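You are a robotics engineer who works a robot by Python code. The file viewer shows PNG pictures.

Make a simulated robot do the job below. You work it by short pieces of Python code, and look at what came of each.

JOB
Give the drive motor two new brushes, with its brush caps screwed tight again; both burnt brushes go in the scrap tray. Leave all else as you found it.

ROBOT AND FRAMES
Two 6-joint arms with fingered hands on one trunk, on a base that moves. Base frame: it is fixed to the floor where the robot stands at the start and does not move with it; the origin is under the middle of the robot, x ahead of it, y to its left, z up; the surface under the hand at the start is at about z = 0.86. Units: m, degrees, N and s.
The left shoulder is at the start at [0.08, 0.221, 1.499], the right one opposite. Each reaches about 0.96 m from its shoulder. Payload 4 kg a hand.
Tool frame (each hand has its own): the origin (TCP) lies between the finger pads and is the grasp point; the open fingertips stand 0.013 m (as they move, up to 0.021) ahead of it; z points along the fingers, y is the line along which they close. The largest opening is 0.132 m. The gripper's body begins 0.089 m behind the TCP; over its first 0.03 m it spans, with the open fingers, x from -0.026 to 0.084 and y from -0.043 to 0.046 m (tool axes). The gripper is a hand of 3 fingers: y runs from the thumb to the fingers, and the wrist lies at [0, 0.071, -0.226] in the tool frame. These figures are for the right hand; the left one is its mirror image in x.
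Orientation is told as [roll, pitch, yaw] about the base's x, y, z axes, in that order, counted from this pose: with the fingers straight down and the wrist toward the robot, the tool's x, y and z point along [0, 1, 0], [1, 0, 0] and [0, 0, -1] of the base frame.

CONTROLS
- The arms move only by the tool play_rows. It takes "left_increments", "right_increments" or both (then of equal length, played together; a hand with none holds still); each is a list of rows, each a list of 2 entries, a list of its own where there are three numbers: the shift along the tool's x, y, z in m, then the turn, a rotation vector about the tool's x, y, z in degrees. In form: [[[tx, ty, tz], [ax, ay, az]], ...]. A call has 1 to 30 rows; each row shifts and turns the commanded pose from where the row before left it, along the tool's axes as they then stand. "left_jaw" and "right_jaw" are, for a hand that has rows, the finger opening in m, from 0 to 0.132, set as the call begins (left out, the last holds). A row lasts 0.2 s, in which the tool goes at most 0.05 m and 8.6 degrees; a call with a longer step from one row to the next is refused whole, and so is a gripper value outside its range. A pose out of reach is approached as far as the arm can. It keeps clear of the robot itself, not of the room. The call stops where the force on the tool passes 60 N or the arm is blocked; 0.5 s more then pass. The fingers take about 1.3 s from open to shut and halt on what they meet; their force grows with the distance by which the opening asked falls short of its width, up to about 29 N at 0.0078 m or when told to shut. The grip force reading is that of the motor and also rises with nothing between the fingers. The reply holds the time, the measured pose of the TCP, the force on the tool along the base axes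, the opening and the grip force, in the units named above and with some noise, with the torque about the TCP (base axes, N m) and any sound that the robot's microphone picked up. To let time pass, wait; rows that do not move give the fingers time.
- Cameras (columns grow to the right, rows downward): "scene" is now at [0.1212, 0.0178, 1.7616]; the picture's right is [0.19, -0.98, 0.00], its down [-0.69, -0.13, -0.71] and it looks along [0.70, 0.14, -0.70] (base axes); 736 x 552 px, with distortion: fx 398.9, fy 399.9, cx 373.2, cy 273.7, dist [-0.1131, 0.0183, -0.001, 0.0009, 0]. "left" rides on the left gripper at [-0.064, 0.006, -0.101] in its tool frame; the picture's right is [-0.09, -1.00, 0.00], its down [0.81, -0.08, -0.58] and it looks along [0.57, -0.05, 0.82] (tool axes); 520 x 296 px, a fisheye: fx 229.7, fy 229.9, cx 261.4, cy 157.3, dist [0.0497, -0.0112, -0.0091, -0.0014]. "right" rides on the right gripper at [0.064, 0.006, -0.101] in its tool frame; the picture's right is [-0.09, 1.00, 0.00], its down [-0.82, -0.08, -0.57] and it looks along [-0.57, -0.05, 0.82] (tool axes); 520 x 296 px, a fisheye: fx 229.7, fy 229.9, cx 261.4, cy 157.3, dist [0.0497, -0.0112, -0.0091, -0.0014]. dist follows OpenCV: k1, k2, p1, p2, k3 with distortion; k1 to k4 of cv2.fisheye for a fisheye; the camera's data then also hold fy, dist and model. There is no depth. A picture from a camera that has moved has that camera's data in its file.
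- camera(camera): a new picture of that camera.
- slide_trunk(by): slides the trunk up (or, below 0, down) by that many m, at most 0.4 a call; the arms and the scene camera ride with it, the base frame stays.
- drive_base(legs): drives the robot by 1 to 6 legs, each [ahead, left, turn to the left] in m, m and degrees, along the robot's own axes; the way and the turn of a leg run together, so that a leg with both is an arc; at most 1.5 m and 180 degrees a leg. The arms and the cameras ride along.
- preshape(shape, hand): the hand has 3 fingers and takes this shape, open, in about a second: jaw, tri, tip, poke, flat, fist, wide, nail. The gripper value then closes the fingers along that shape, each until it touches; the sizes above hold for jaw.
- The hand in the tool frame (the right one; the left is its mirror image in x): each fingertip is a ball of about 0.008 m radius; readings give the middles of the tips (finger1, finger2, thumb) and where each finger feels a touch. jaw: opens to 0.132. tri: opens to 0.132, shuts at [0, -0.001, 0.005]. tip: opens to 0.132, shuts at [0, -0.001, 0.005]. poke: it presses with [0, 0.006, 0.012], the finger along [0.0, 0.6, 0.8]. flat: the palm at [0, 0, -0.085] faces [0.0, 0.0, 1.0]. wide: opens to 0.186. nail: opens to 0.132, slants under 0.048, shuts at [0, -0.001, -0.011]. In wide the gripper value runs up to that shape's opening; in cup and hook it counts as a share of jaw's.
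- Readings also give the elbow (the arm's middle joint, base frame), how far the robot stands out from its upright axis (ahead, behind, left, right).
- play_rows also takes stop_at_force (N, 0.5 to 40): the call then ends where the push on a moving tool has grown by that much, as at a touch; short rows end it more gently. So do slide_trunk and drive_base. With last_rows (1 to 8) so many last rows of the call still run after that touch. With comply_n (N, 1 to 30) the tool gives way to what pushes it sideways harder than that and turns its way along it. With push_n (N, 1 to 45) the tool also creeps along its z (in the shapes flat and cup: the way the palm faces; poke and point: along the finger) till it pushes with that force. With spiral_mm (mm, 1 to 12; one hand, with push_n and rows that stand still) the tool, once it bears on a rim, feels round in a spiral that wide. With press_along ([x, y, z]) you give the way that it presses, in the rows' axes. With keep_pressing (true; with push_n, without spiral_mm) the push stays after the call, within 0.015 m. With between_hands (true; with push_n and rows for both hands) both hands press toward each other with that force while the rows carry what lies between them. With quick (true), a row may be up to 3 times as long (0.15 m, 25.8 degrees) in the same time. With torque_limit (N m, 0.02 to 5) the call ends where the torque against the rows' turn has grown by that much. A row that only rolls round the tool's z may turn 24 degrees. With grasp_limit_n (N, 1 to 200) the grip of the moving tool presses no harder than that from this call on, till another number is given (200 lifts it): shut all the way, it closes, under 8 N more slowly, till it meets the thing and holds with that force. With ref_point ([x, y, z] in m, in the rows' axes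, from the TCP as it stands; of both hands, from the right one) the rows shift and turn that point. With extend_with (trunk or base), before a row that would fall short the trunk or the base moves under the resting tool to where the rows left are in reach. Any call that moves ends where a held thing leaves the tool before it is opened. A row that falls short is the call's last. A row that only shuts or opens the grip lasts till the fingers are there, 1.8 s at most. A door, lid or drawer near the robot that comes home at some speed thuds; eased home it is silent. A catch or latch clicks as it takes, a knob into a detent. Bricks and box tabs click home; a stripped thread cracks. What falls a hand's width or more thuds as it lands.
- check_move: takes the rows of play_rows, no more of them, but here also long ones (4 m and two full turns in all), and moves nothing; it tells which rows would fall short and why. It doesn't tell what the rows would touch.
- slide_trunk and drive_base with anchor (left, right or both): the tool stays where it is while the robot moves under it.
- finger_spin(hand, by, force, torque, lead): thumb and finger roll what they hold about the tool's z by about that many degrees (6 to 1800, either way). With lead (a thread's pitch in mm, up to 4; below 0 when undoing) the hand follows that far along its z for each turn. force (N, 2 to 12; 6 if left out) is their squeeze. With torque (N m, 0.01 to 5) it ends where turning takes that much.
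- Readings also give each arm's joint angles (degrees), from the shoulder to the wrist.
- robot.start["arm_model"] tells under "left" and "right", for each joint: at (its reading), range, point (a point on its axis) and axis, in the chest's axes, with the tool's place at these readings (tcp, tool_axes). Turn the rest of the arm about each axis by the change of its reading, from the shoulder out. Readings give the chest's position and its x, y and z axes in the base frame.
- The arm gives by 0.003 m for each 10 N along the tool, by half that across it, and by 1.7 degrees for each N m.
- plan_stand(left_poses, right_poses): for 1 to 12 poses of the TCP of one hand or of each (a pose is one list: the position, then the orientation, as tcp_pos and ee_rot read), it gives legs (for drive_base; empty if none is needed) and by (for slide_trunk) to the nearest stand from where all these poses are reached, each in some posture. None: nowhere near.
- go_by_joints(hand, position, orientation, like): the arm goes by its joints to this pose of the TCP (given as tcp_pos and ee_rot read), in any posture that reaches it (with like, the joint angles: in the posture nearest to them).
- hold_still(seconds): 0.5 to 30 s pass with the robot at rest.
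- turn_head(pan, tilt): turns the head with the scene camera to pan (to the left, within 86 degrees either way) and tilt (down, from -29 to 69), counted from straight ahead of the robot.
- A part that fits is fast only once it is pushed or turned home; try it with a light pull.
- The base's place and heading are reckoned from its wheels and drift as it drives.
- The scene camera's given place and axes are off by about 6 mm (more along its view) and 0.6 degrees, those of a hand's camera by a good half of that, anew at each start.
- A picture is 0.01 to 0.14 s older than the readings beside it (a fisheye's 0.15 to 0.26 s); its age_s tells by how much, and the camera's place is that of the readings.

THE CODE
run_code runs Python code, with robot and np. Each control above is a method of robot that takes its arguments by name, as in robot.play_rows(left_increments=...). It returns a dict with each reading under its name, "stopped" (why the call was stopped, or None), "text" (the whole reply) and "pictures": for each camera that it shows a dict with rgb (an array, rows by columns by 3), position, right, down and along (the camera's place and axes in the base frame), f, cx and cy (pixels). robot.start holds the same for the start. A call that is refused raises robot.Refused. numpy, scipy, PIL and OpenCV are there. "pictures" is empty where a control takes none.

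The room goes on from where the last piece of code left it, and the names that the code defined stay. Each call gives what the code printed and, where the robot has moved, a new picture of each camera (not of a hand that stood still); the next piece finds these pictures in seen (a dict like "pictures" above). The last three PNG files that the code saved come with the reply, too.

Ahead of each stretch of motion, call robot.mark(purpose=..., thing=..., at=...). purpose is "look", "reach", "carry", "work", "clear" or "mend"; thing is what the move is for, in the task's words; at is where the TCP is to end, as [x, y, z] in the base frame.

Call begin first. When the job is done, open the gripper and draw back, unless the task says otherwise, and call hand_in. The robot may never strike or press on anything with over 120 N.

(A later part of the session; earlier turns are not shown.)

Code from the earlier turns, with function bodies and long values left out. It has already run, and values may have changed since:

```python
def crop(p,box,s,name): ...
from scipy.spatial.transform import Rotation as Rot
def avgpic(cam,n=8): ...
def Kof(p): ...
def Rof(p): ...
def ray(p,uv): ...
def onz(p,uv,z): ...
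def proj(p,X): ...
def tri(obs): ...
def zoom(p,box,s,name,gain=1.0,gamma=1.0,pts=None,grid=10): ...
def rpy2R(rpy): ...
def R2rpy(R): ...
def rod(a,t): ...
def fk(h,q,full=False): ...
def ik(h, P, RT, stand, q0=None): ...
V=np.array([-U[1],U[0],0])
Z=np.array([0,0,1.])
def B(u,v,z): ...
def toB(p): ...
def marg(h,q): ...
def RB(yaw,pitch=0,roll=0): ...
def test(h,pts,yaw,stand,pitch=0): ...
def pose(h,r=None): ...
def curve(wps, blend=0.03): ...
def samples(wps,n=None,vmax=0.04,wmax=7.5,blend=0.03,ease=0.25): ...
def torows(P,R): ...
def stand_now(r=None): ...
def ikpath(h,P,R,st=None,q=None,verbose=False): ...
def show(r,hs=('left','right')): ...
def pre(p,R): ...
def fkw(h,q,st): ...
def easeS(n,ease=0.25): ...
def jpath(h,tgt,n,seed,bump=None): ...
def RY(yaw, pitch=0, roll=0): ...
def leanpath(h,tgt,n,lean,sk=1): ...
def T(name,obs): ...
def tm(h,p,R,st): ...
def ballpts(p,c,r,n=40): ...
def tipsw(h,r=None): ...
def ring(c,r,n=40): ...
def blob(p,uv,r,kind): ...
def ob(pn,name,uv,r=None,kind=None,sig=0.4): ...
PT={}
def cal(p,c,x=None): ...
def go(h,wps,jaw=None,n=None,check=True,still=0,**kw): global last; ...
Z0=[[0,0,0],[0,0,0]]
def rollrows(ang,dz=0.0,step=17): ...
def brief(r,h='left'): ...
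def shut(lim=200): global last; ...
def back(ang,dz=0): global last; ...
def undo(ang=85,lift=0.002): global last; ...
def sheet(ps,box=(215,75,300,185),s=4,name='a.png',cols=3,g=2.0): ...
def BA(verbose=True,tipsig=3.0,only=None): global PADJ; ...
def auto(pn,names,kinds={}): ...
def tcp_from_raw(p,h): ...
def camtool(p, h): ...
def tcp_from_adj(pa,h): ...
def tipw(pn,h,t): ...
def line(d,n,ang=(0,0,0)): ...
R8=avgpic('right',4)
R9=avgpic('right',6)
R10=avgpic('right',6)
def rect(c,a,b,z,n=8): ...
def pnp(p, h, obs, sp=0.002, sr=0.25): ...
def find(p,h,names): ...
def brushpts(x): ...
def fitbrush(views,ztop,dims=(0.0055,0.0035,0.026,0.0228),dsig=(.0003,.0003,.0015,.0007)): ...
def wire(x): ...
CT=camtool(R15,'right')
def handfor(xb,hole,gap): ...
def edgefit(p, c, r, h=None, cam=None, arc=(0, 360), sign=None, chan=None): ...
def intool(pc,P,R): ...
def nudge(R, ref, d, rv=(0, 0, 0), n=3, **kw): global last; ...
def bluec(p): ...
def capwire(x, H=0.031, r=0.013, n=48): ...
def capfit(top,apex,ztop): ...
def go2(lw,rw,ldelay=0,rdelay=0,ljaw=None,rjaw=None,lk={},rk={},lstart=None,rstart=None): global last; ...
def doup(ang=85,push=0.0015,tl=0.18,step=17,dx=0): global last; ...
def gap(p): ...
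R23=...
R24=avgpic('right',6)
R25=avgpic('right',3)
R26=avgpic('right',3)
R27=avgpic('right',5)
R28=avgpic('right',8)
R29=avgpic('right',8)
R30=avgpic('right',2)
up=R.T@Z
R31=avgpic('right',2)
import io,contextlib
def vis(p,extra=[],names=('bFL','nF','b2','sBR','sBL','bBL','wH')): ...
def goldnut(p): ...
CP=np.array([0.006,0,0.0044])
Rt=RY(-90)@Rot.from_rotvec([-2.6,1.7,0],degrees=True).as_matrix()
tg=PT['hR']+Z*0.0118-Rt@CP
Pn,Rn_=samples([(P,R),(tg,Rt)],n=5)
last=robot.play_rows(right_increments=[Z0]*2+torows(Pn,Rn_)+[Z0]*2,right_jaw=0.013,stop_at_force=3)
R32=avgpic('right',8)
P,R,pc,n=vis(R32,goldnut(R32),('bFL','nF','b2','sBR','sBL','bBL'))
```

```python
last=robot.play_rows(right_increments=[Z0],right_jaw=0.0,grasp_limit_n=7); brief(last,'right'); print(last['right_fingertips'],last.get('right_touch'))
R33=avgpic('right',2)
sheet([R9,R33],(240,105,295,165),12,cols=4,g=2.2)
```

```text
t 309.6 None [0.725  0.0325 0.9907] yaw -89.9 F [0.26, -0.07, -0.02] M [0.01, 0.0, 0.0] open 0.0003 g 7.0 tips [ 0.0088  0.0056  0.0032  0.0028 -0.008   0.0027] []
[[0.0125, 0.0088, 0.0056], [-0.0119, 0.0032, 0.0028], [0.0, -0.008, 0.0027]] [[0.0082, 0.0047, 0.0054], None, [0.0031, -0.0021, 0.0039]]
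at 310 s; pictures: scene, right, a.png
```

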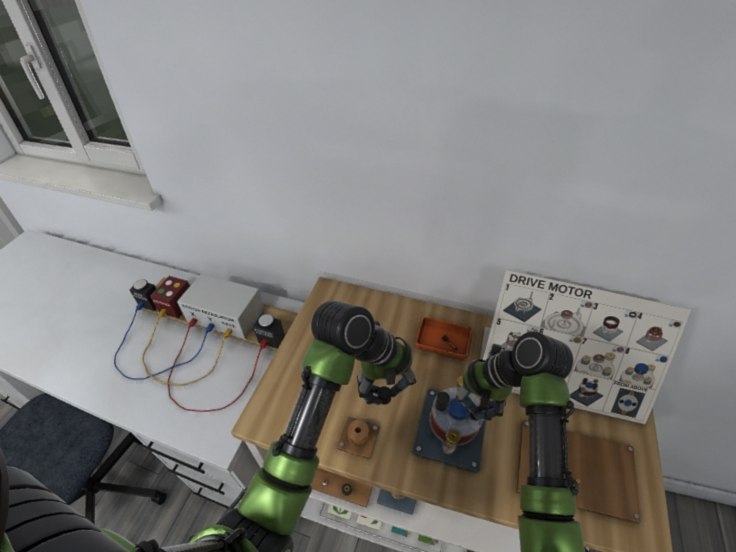

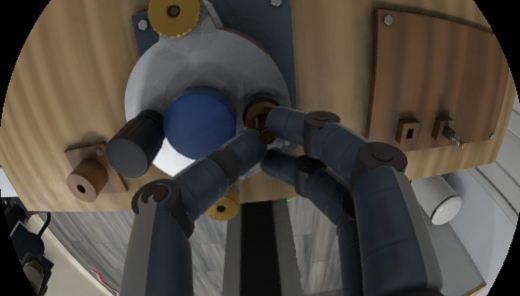

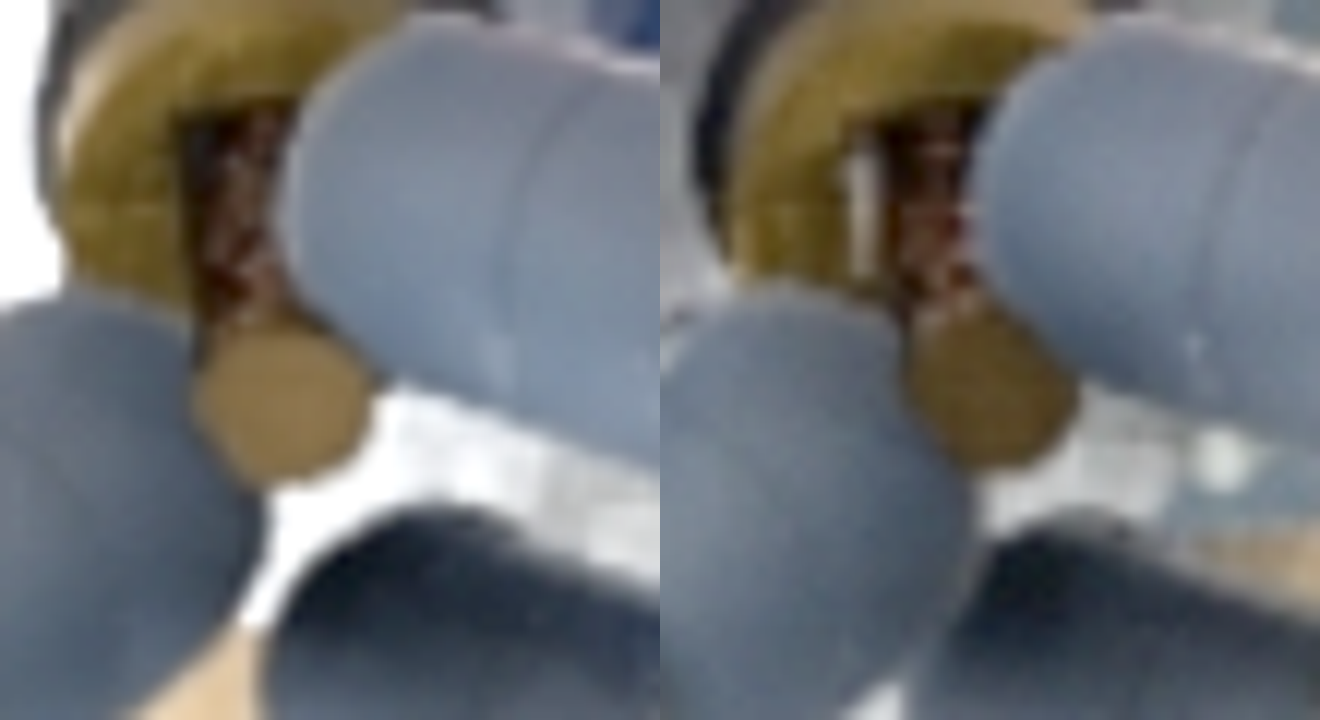

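```python
robot.mark(purpose='carry',thing='burnt brush',at=(pose('right')[0]+[0,0,0.055]).tolist())
up=R.T@Z
last=robot.play_rows(right_increments=line(up*0.022,7),stop_at_force=6); brief(last,'right'); print(last['right_fingertips'],last.get('right_touch'))
R34=avgpic('right',1)
sheet([R33,R34],(240,85,295,165),10,cols=4,g=2.2)
```

```text
t 311.4 None [0.7239 0.032  1.0145] yaw -89.9 F [0.2, -0.9, -0.6] M [-0.03, 0.01, -0.03] open 0.0002 g 7.5 tips [ 0.0088  0.0056  0.0032  0.0028 -0.008   0.0027] []
[[0.0125, 0.0088, 0.0056], [-0.0119, 0.0032, 0.0028], [0.0, -0.008, 0.0027]] [[0.0081, 0.0042, 0.0059], None, [0.0025, -0.0014, 0.0044]]
at 311 s; pictures: scene, right, a.png
```

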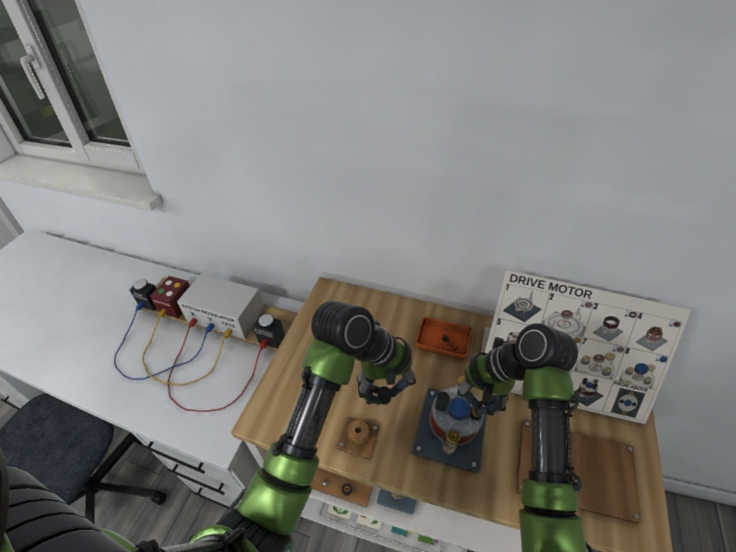

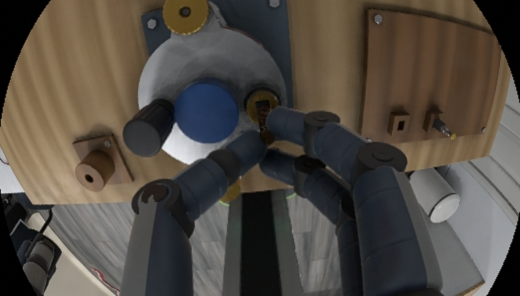

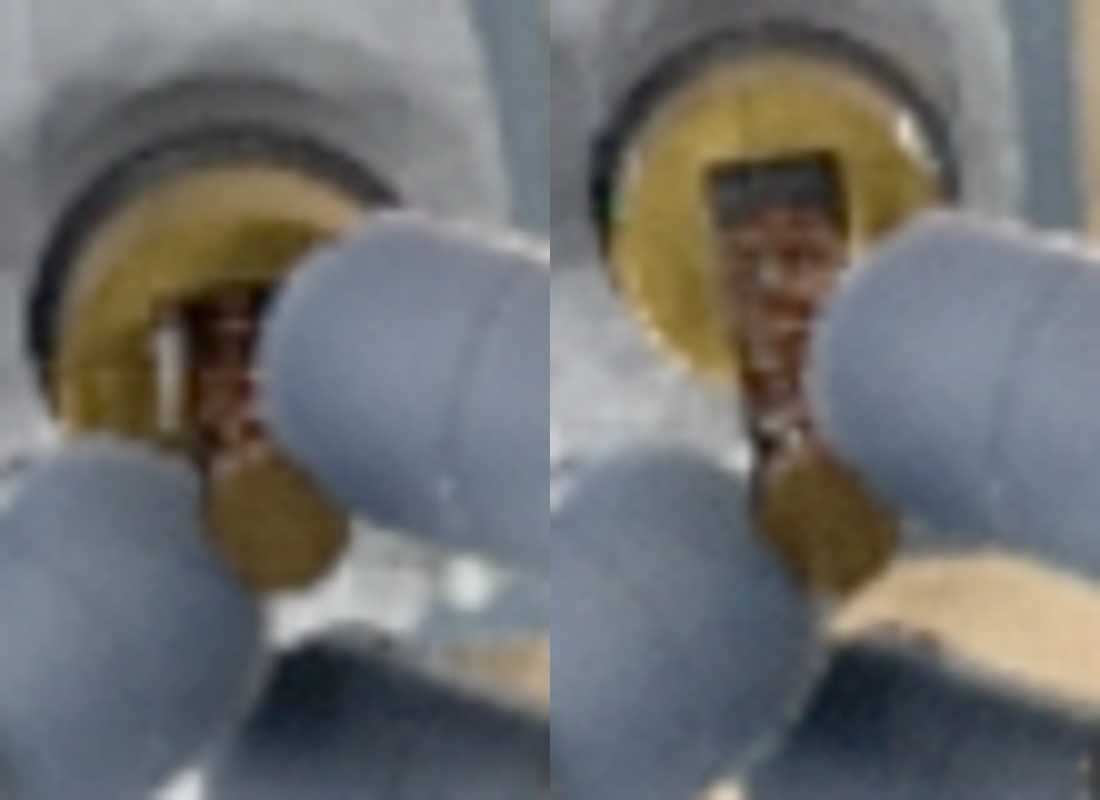

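```python
p0,Rq=pose('right'); tg=B(0.957,0.163,0.9215)
robot.mark(purpose='carry',thing='burnt brush',at=tg.tolist())
wp=[(np.r_[p0[:2],1.055],Rq,0.02),(B(0.925,0.145,1.035),RY(-112,-14),0.06),(tg,RY(-120,-24))]
P,R=samples([pose('right')]+wp,vmax=0.025,wmax=5,ease=0.25); print(len(P),ikpath('right',P,R)[0]); print(np.array([toB(p) for p in P]).round(3).tolist())
go('right',wp,vmax=0.025,wmax=5,ease=0.25)
print(last['right_fingertips'],last.get('right_touch'))
R35=avgpic('right',2); zoom(R35,(140,0,420,220),4,'a.png',1.5,0.8)
```

```text
21 [14, 14, 13, 11, 10, 14, 18, 22, 26, 31, 36, 40, 46, 50, 46, 40, 34, 29, 24, 21, 19]
[[0.724, 0.032, 1.014], [0.724, 0.032, 1.017], [0.724, 0.032, 1.024], [0.724, 0.032, 1.037], [0.731, 0.036, 1.051], [0.748, 0.046, 1.053], [0.77, 0.058, 1.05], [0.791, 0.07, 1.048], [0.813, 0.082, 1.046], [0.834, 0.094, 1.044], [0.856, 0.106, 1.042], [0.877, 0.118, 1.04], [0.898, 0.13, 1.034], [0.917, 0.14, 1.021], [0.931, 0.148, 1.003], [0.94, 0.154, 0.98], [0.946, 0.157, 0.959], [0.951, 0.16, 0.943], [0.954, 0.162, 0.931], [0.956, 0.163, 0.924], [0.957, 0.163, 0.922]]
t 316.6 stopped None
right B [0.9591 0.1641 0.9198] rpyB [  20.7   11.9 -117.8] F [-0.2, -0.4, 0.6] M [0.02, -0.02, -0.01] open 0.0002 grip 7.1 q [-14.7, 40.8, 0.0, 34.1, 40.8, -27.3, 105.0]
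[[0.0125, 0.0088, 0.0056], [-0.0119, 0.0032, 0.0028], [0.0, -0.008, 0.0027]] [[0.0086, 0.0043, 0.0051], None, [0.0032, -0.0028, 0.0041]]
at 317 s; pictures: scene, right, a.png
```

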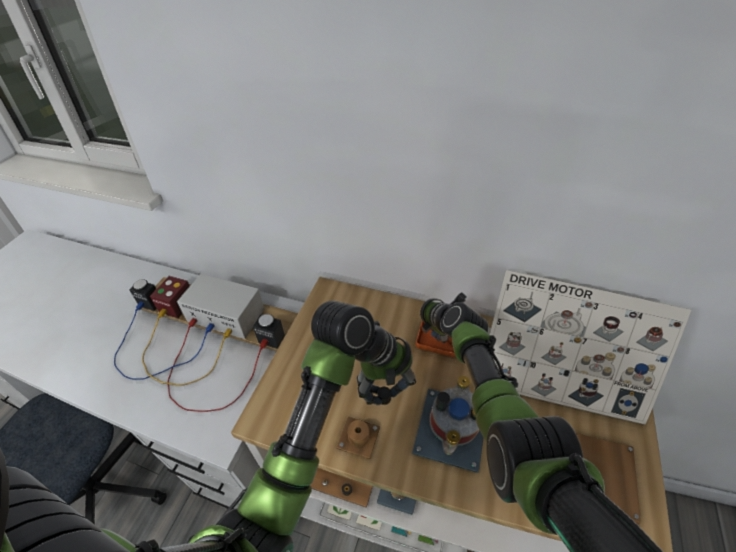

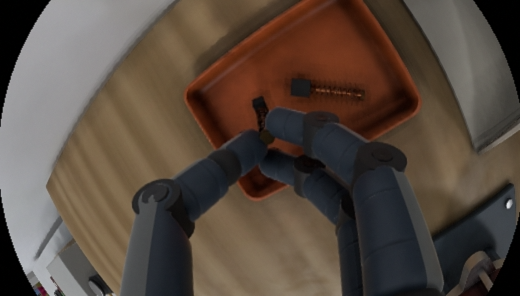

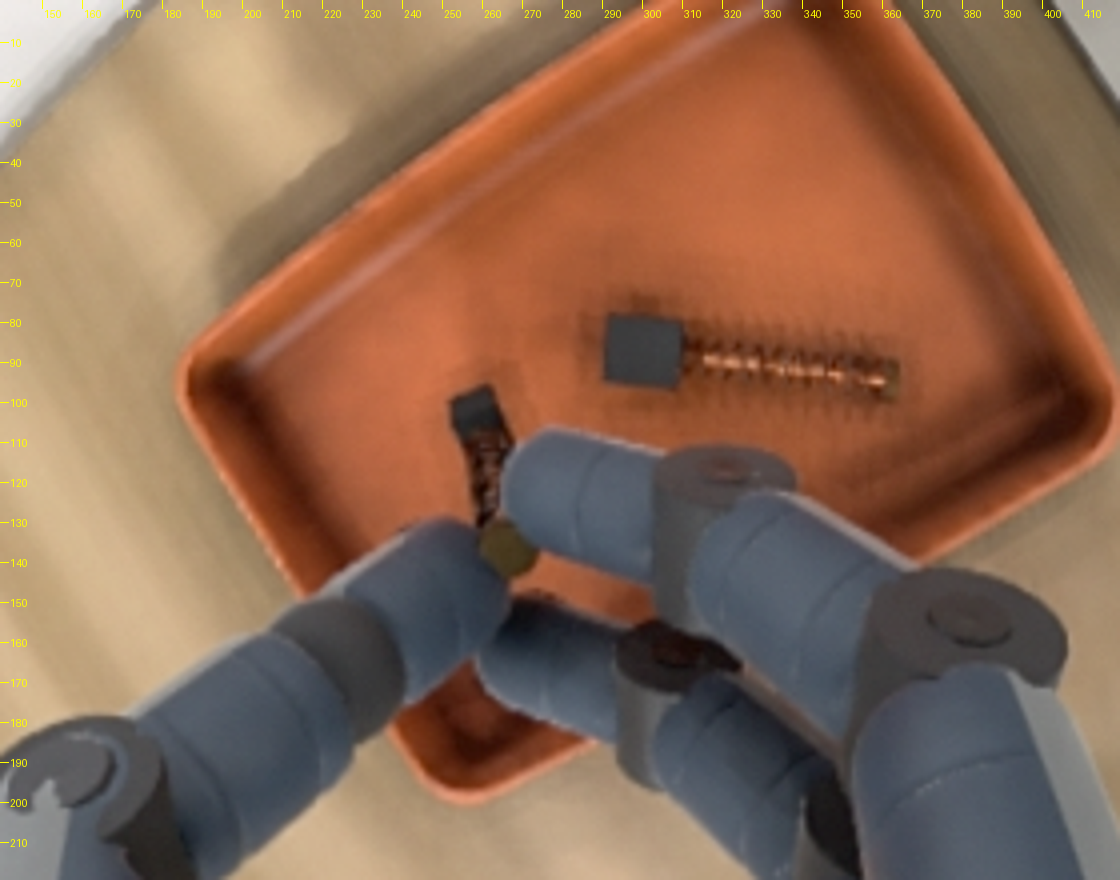

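```python
robot.mark(purpose='clear',thing='burnt brush',at=pose('right')[0].tolist())
last=robot.play_rows(right_increments=[Z0]*2,right_jaw=0.018); print([l for l in last['text'].split('\n') if not l.startswith(('left','right'))][-3:])
LEAN2=Rot.from_rotvec([-5,1.8,0],degrees=True).as_matrix(); Rn=RY(-124.3)@LEAN2; CP=np.array([0.0062,0.0003,0.0044])
tg=np.r_[PT['b2'][:2],0.937]-Rn@CP
robot.mark(purpose='reach',thing='new brush',at=(tg-Z*0.041).tolist())
wp=[(B(0.90,0.14,1.035),RY(-120,-20),0.06),(B(0.73,-0.01,1.06),RY(-122,-5),0.08),(np.r_[tg[:2],1.01]+V*0.01,Rn,0.05),(tg,Rn)]
P,R=samples([pose('right')]+wp,vmax=0.04,wmax=6,ease=0.2); print(len(P),ikpath('right',P,R)[0])
go('right',wp,vmax=0.04,wmax=6,ease=0.2)
R36=avgpic('right',8); S36=avgpic('scene',10); L36=avgpic('left',10); st36=last
pc=cal(R36,'right')
zoom(R36,(200,60,340,180),8,'a.png',1.8,0.7,pts=np.vstack([proj(pc,ring(PT['b2'],0.004,20)),proj(pc,rect(PT['b2'],0.0135,0.0115,0.8855))]))
zoom(S36,(405,305,505,440),8,'b.png',1.5,0.8)
```

```text
['chest position: [0.1557, 0.1264, 1.4981]', 'chest axes: [[0.9498, 0.3128, -0.003], [-0.3128, 0.9498, -0.0002], [0.0028, 0.0012, 1.0]]', 'head pan, tilt: [11.0, 44.3]']
20 [16, 20, 29, 40, 46, 43, 40, 38, 35, 29, 25, 21, 19, 18, 17, 16, 17, 20, 22, 23]
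t 323.0 stopped None
right B [ 0.6542 -0.1958  0.9408] rpyB [   2.    -5.  -124.4] F [0.8, -0.8, -0.7] M [-0.02, -0.02, 0.01] open 0.0183 grip 0.1 q [25.6, -3.3, 0.0, 108.2, 33.1, -91.8, 109.8]
at 323 s; pictures: scene, right, a.png, b.png
```

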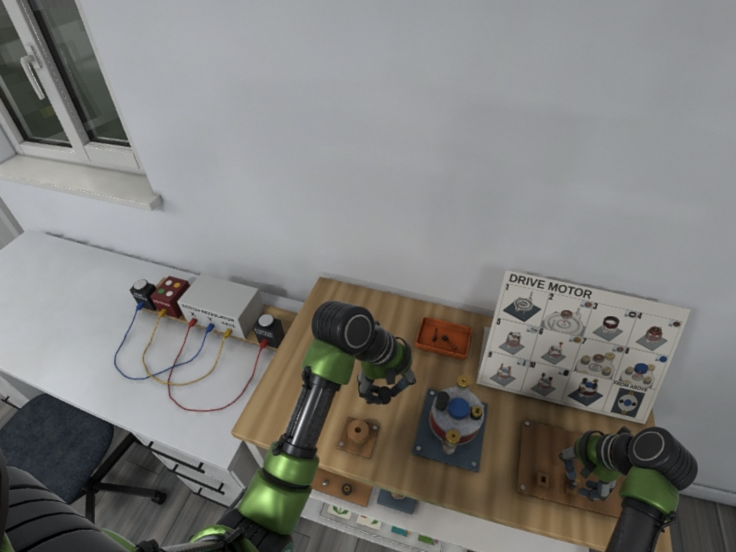

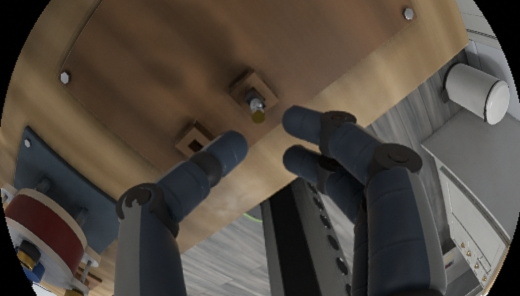

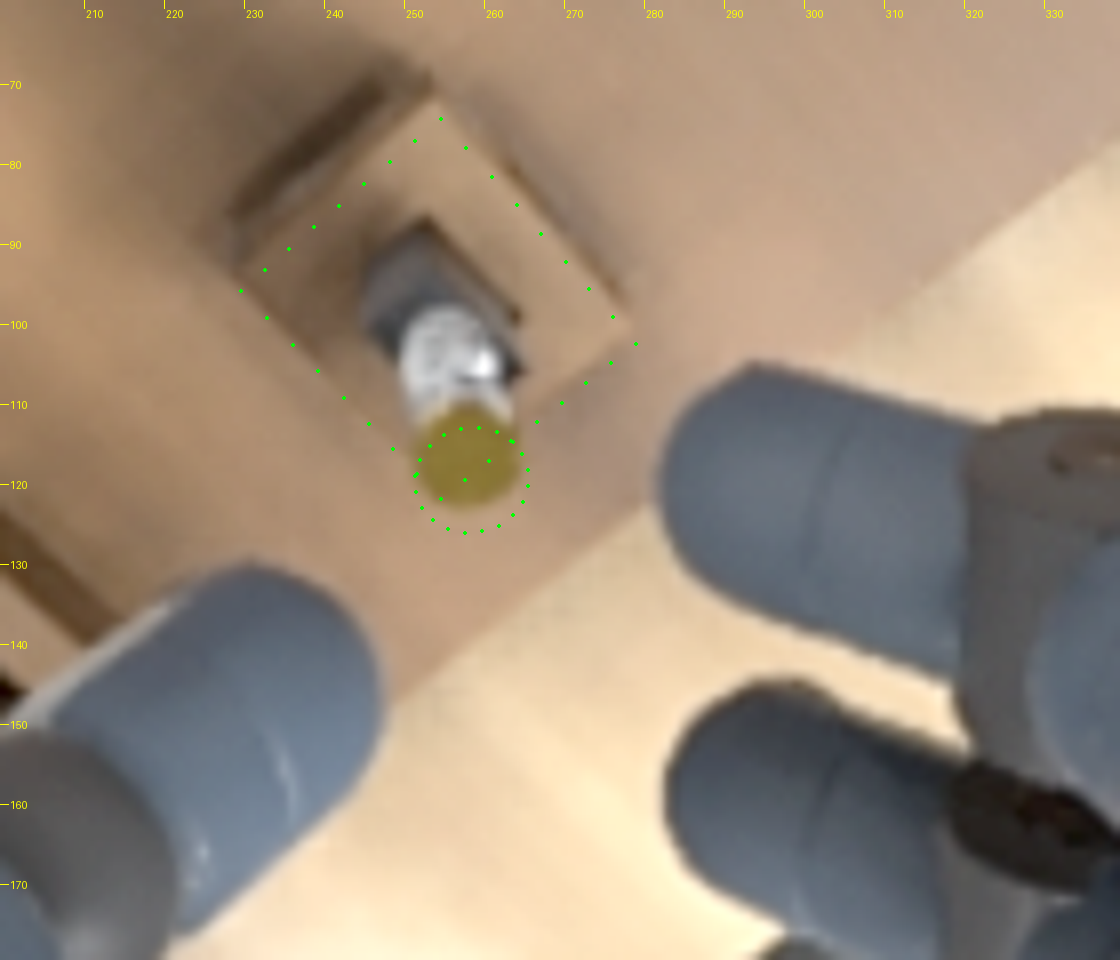

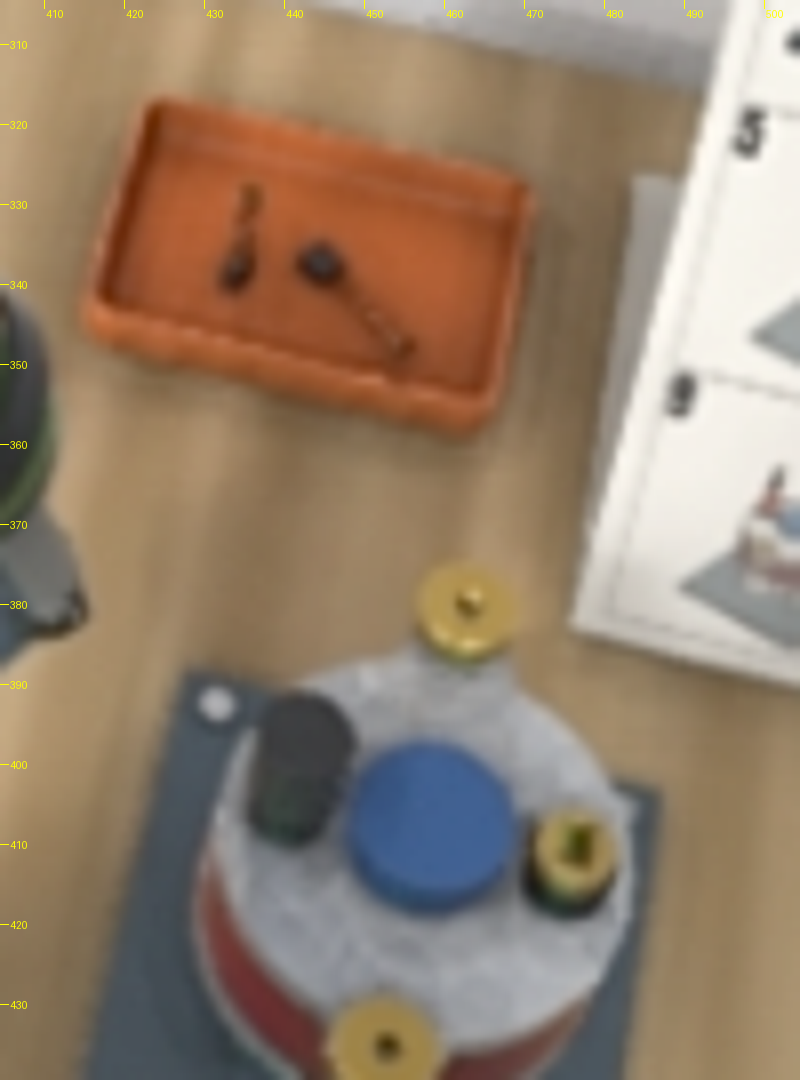

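```python
o=find(R36,'right',['bBL','bFR','sBR'])+[(PT['b2'],(257.7,116.5),.3),(PT['k2'],(254,71.7),1.0)]
pc=pnp(R36,'right',o); P,R=tcp_from_adj(pc,'right'); print(toB(P),R2rpy(R),(toB(P+R@CP-PT['b2'])*1000).round(1))
tg=np.r_[PT['b2'][:2],0.8958]-Rn@CP
Pn,Rn_=samples([(P,R),(tg,Rn)],n=7,ease=0.3)
last=robot.play_rows(right_increments=torows(Pn,Rn_)+[Z0],right_jaw=0.013,stop_at_force=3); brief(last,'right')
R37=avgpic('right',8)
o=find(R37,'right',['bBL','bFR','sBR']); pc=pnp(R37,'right',o)
P,R=tcp_from_adj(pc,'right'); print(toB(P),R2rpy(R),(toB(P+R@CP-np.r_[PT['b2'][:2],0.8958])*1000).round(1))
zoom(R37,(215,80,325,185),9,'a.png',2.0,0.8,pts=np.vstack([proj(pc,ring(PT['b2'],0.004,20)),proj(pc,rect(PT['b2'],0.0055,0.0035,0.9003)),proj(pc,rect(PT['b2'],0.0135,0.0115,0.8853))]))
```

```text
bBL [64.1 77.5] [-0.7 -1.9]; bFR [408.6  13.7] [ 0.2 -1.5]; sBR [ 26.7 143.1] [-0.7 -1.4]; 
pnp shift [-1.9  0.5  0. ] [ 0.   -0.08  0.06] res [ 0.2 -0.3 -0.5 -0.9 -0.1 -0.4  0.3  1.  -0.3 -0.3]
[ 0.6536 -0.1963  0.9404] [   2.1953   -4.933  -113.2192] [-3.9  0.2 13.4]
t 325.3 None [ 0.6587 -0.1963  0.9009] yaw -124.4 F [-0.1, -0.2, -1.4] M [-0.01, 0.03, 0.0] open 0.0142 g 0.2 tips [ 0.0156  0.0049  0.0151  0.005  -0.0146  0.0035] []
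bBL [36.3 97. ] [ 1.3 -0.4]; bFR [445.   22.4] [-1.6  0.2]; sBR [  7.5 165.6] [ 0.7 -0.7]; 
pnp shift [ 0.2 -0.2  1.4] [-0.01 -0.01  0.03] res [-0.2 -0.1  0.1  0.   0.1  0.1]
[ 0.6581 -0.1962  0.9009] [   1.8333   -5.0496 -113.1449] [0.5 0.3 0.9]
at 325 s; pictures: scene, right, a.png
```

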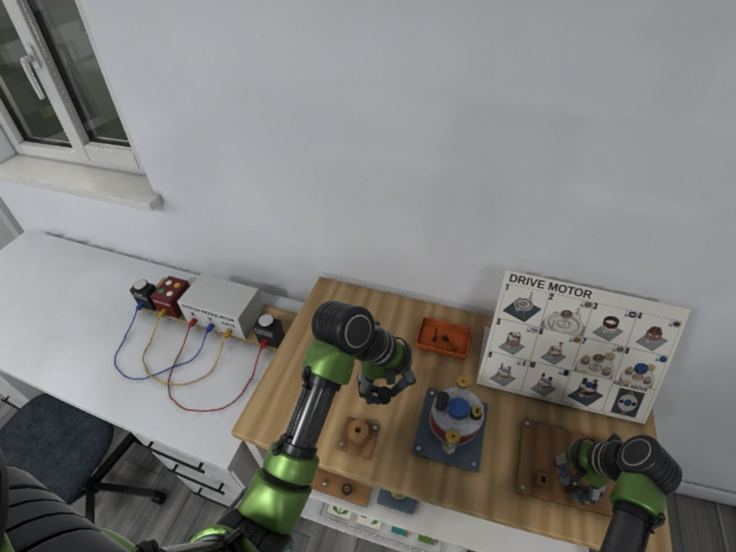

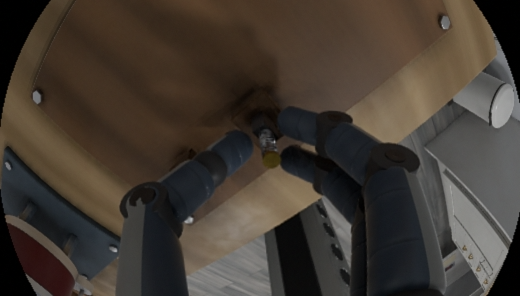

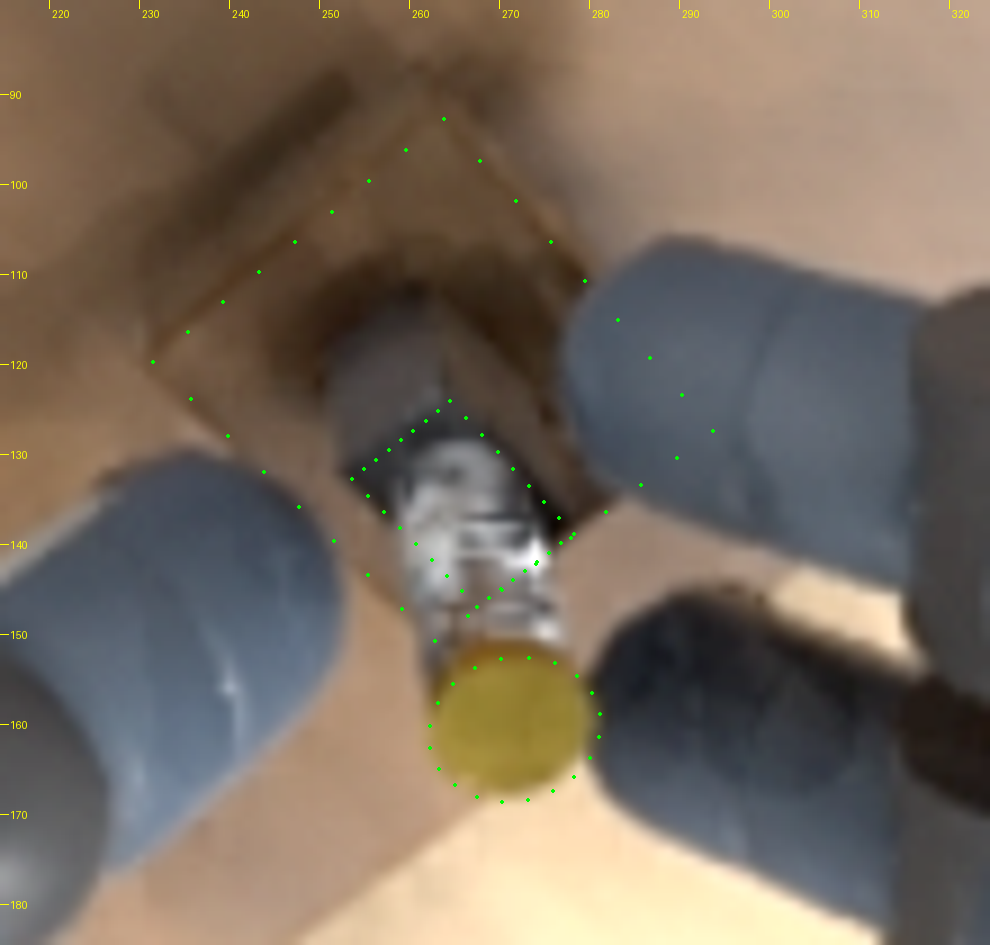

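```python
last=robot.play_rows(right_increments=[[[0,0,0.0008],[0,0,0]],Z0,Z0],right_jaw=0.0,grasp_limit_n=12); brief(last,'right'); print(last['right_fingertips'],last.get('right_touch'))
R38=avgpic('right',3)
tc=last.get('right_touch')
if tc and tc[0] and tc[2]:
    robot.mark(purpose='carry',thing='new brush',at=(pose('right')[0]+[0,0,0.035]).tolist())
    last=robot.play_rows(right_increments=line(R.T@Z*0.035,8),stop_at_force=6); brief(last,'right'); print(last['right_fingertips'],last.get('right_touch'))
R39=avgpic('right',8)
zoom(R38,(235,95,300,180),10,'a.png',2.4,0.8,grid=5)
zoom(R39,(235,95,300,180),12,'b.png',2.4,0.8,grid=5)
```

```text
t 326.8 None [ 0.6579 -0.1961  0.9001] yaw -124.5 F [-0.09, 0.36, -0.08] M [0.03, 0.02, -0.01] open 0.0022 g 12.2 tips [ 0.0093  0.0049  0.0017  0.0034 -0.0058  0.002 ] []
[[0.0121, 0.0093, 0.0049], [-0.0124, 0.0017, 0.0034], [-0.0003, -0.0058, 0.002]] [[0.008, 0.0058, 0.0045], None, [0.0013, -0.0018, 0.0032]]
t 329.1 None [ 0.6599 -0.1948  0.9349] yaw -124.5 F [-0.6, 0.6, -0.4] M [-0.02, -0.01, 0.02] open 0.0008 g 11.8 tips [ 0.0093  0.0049  0.0017  0.0034 -0.0058  0.0023] []
[[0.0121, 0.0093, 0.0049], [-0.0124, 0.0017, 0.0034], [0.0004, -0.0058, 0.0023]] [[0.008, 0.0048, 0.0037], None, [0.0018, -0.0015, 0.0026]]
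at 329 s; pictures: scene, right, a.png, b.png
```

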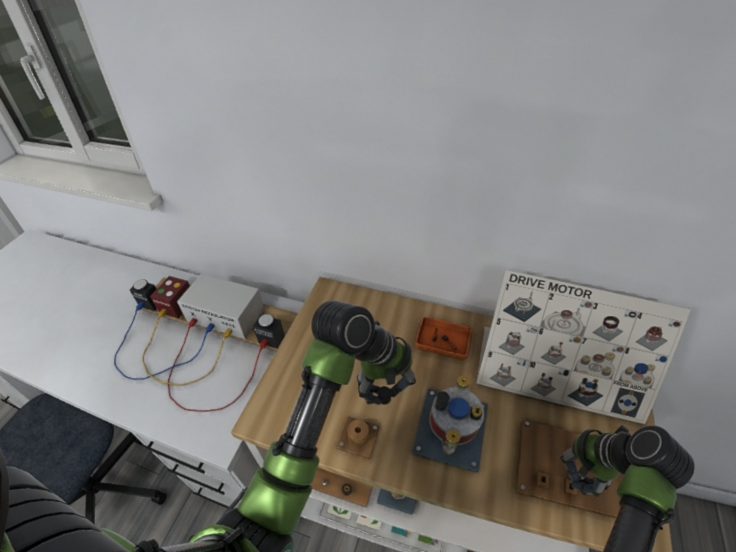

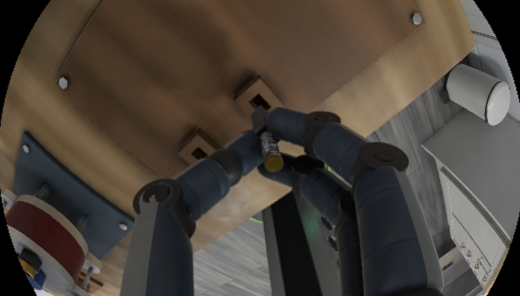

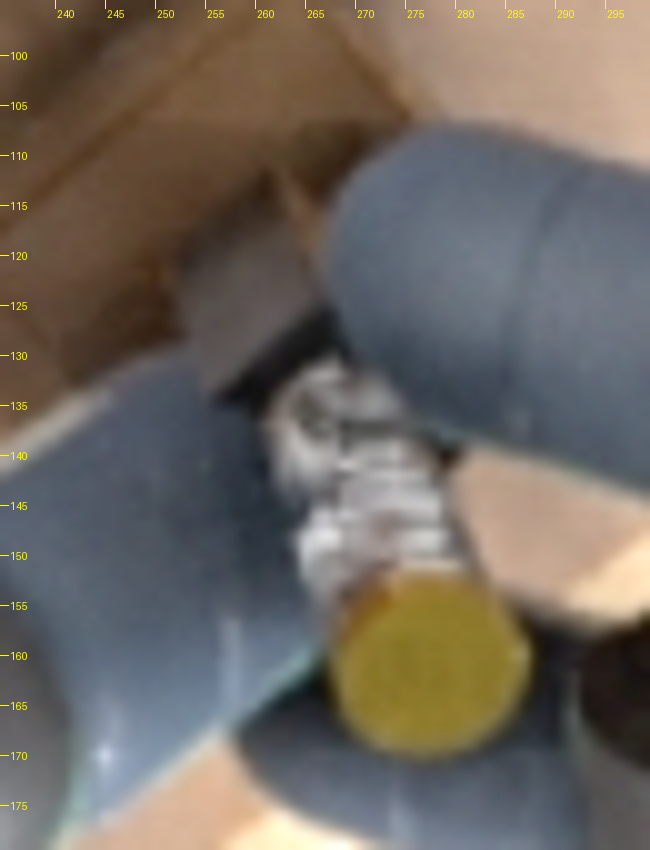

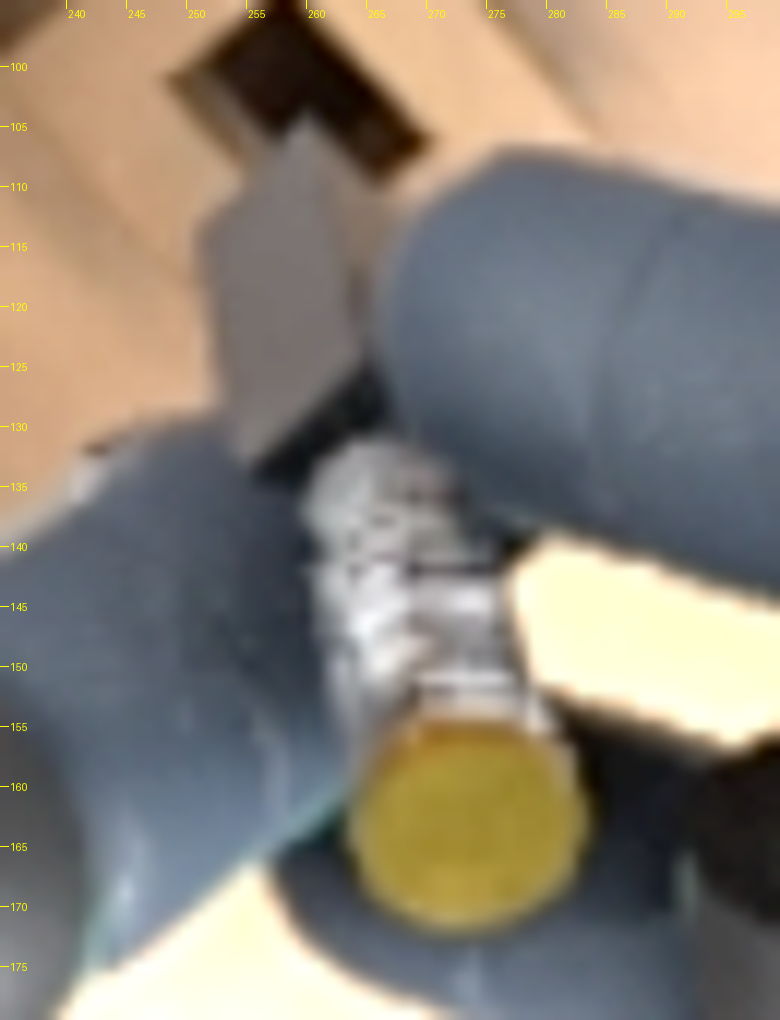

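```python
o39={'disc':((273.5,163.2),.4),'tpm':((265.3,123.7),1),'tpp':((254.8,133.7),.8),'tmm':((278.5,140),1.2),'bpm':((260.3,104),.7),'bpp':((251,113.5),.7)}
DIM=(0.0056,0.0037,0.0255,0.0232)
xb=fitbrush([(CT,o39)],-0.0005,dims=DIM,dsig=(.0002,.0002,.0006,.0004))
tg,Rt=handfor(xb,PT['hR'],0.006); print(toB(tg),R2rpy(Rt))
robot.mark(purpose='carry',thing='new brush',at=(tg-Z*0.014).tolist())
wp=[(B(0.675,-0.16,1.035),Rt,0.07),(np.r_[tg[:2],1.04],Rt,0.03),(tg,Rt)]
P,R=samples([pose('right')]+wp,vmax=0.03,ease=0.25); print(len(P),ikpath('right',P,R)[0])
go('right',wp,vmax=0.03,ease=0.25,still=1)
print(last['right_fingertips'],last.get('right_touch'))
R40=avgpic('right',10); L40=avgpic('left',10)
P,R,pcR,n=vis(R40,goldnut(R40),('bFL','sBR','sBL','bBL','sFL','sFR'));print(n,toB(P),proj(pcR,PT['hR']))
zoom(R40,(225,80,310,180),10,'a.png',2.2,0.8,pts=np.vstack([proj(CT,wire(xb)),proj(pcR,ring(PT['hR'],0.0105))]),grid=5)
zoom(L40,(415,120,485,190),14,'b.png',1.8,0.7,grid=5)
zoom(R40,(120,20,330,200),6,'c.png',1.8,0.8,pts=proj(pcR,np.vstack([ring(PT['hR'],0.0105),ring(PT['blue'],0.0215,70),ring(PT['capL'],0.013),PT['nR'][None]])))
```

```text
pos [ 6.6  1.6 -0.4] [0.5 0.2 0.7] rot [ 5.5 -0.4 -0.5] [0.5 0.8 2.4] dims [ 5.6  3.7 25.6 23.1] res [ 0.1  0.1  0.1  0.4 -1.1 -0.3  1.  -1.   0.2  1.3 -0.  -0.9  0.1 -0.1
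 -0.1  0.2 -0.2  0.6 -0.1 -0.1]
[0.7257 0.0371 1.0051] [   0.4675   -5.4946 -113.4023]
16 [24, 24, 22, 20, 17, 15, 15, 16, 17, 19, 21, 22, 24, 27, 28, 28]
t 332.4 stopped None
right B [0.7231 0.0355 1.0054] rpyB [   0.3   -5.5 -124.2] F [0.8, 0.6, 0.5] M [-0.01, 0.03, -0.01] open 0.0007 grip 11.8 q [-8.6, 9.7, 0.0, 104.2, 21.3, -86.2, 143.5]
[[0.0121, 0.0093, 0.0049], [-0.0124, 0.0017, 0.0034], [0.0002, -0.0065, 0.0036]] [[0.0082, 0.0051, 0.0038], None, [0.0019, -0.0015, 0.0029]]
2 [0.7233 0.0353 1.0067] [[255.8814 109.1154]]
at 332 s; pictures: scene, right, a.png, b.png, c.png
```

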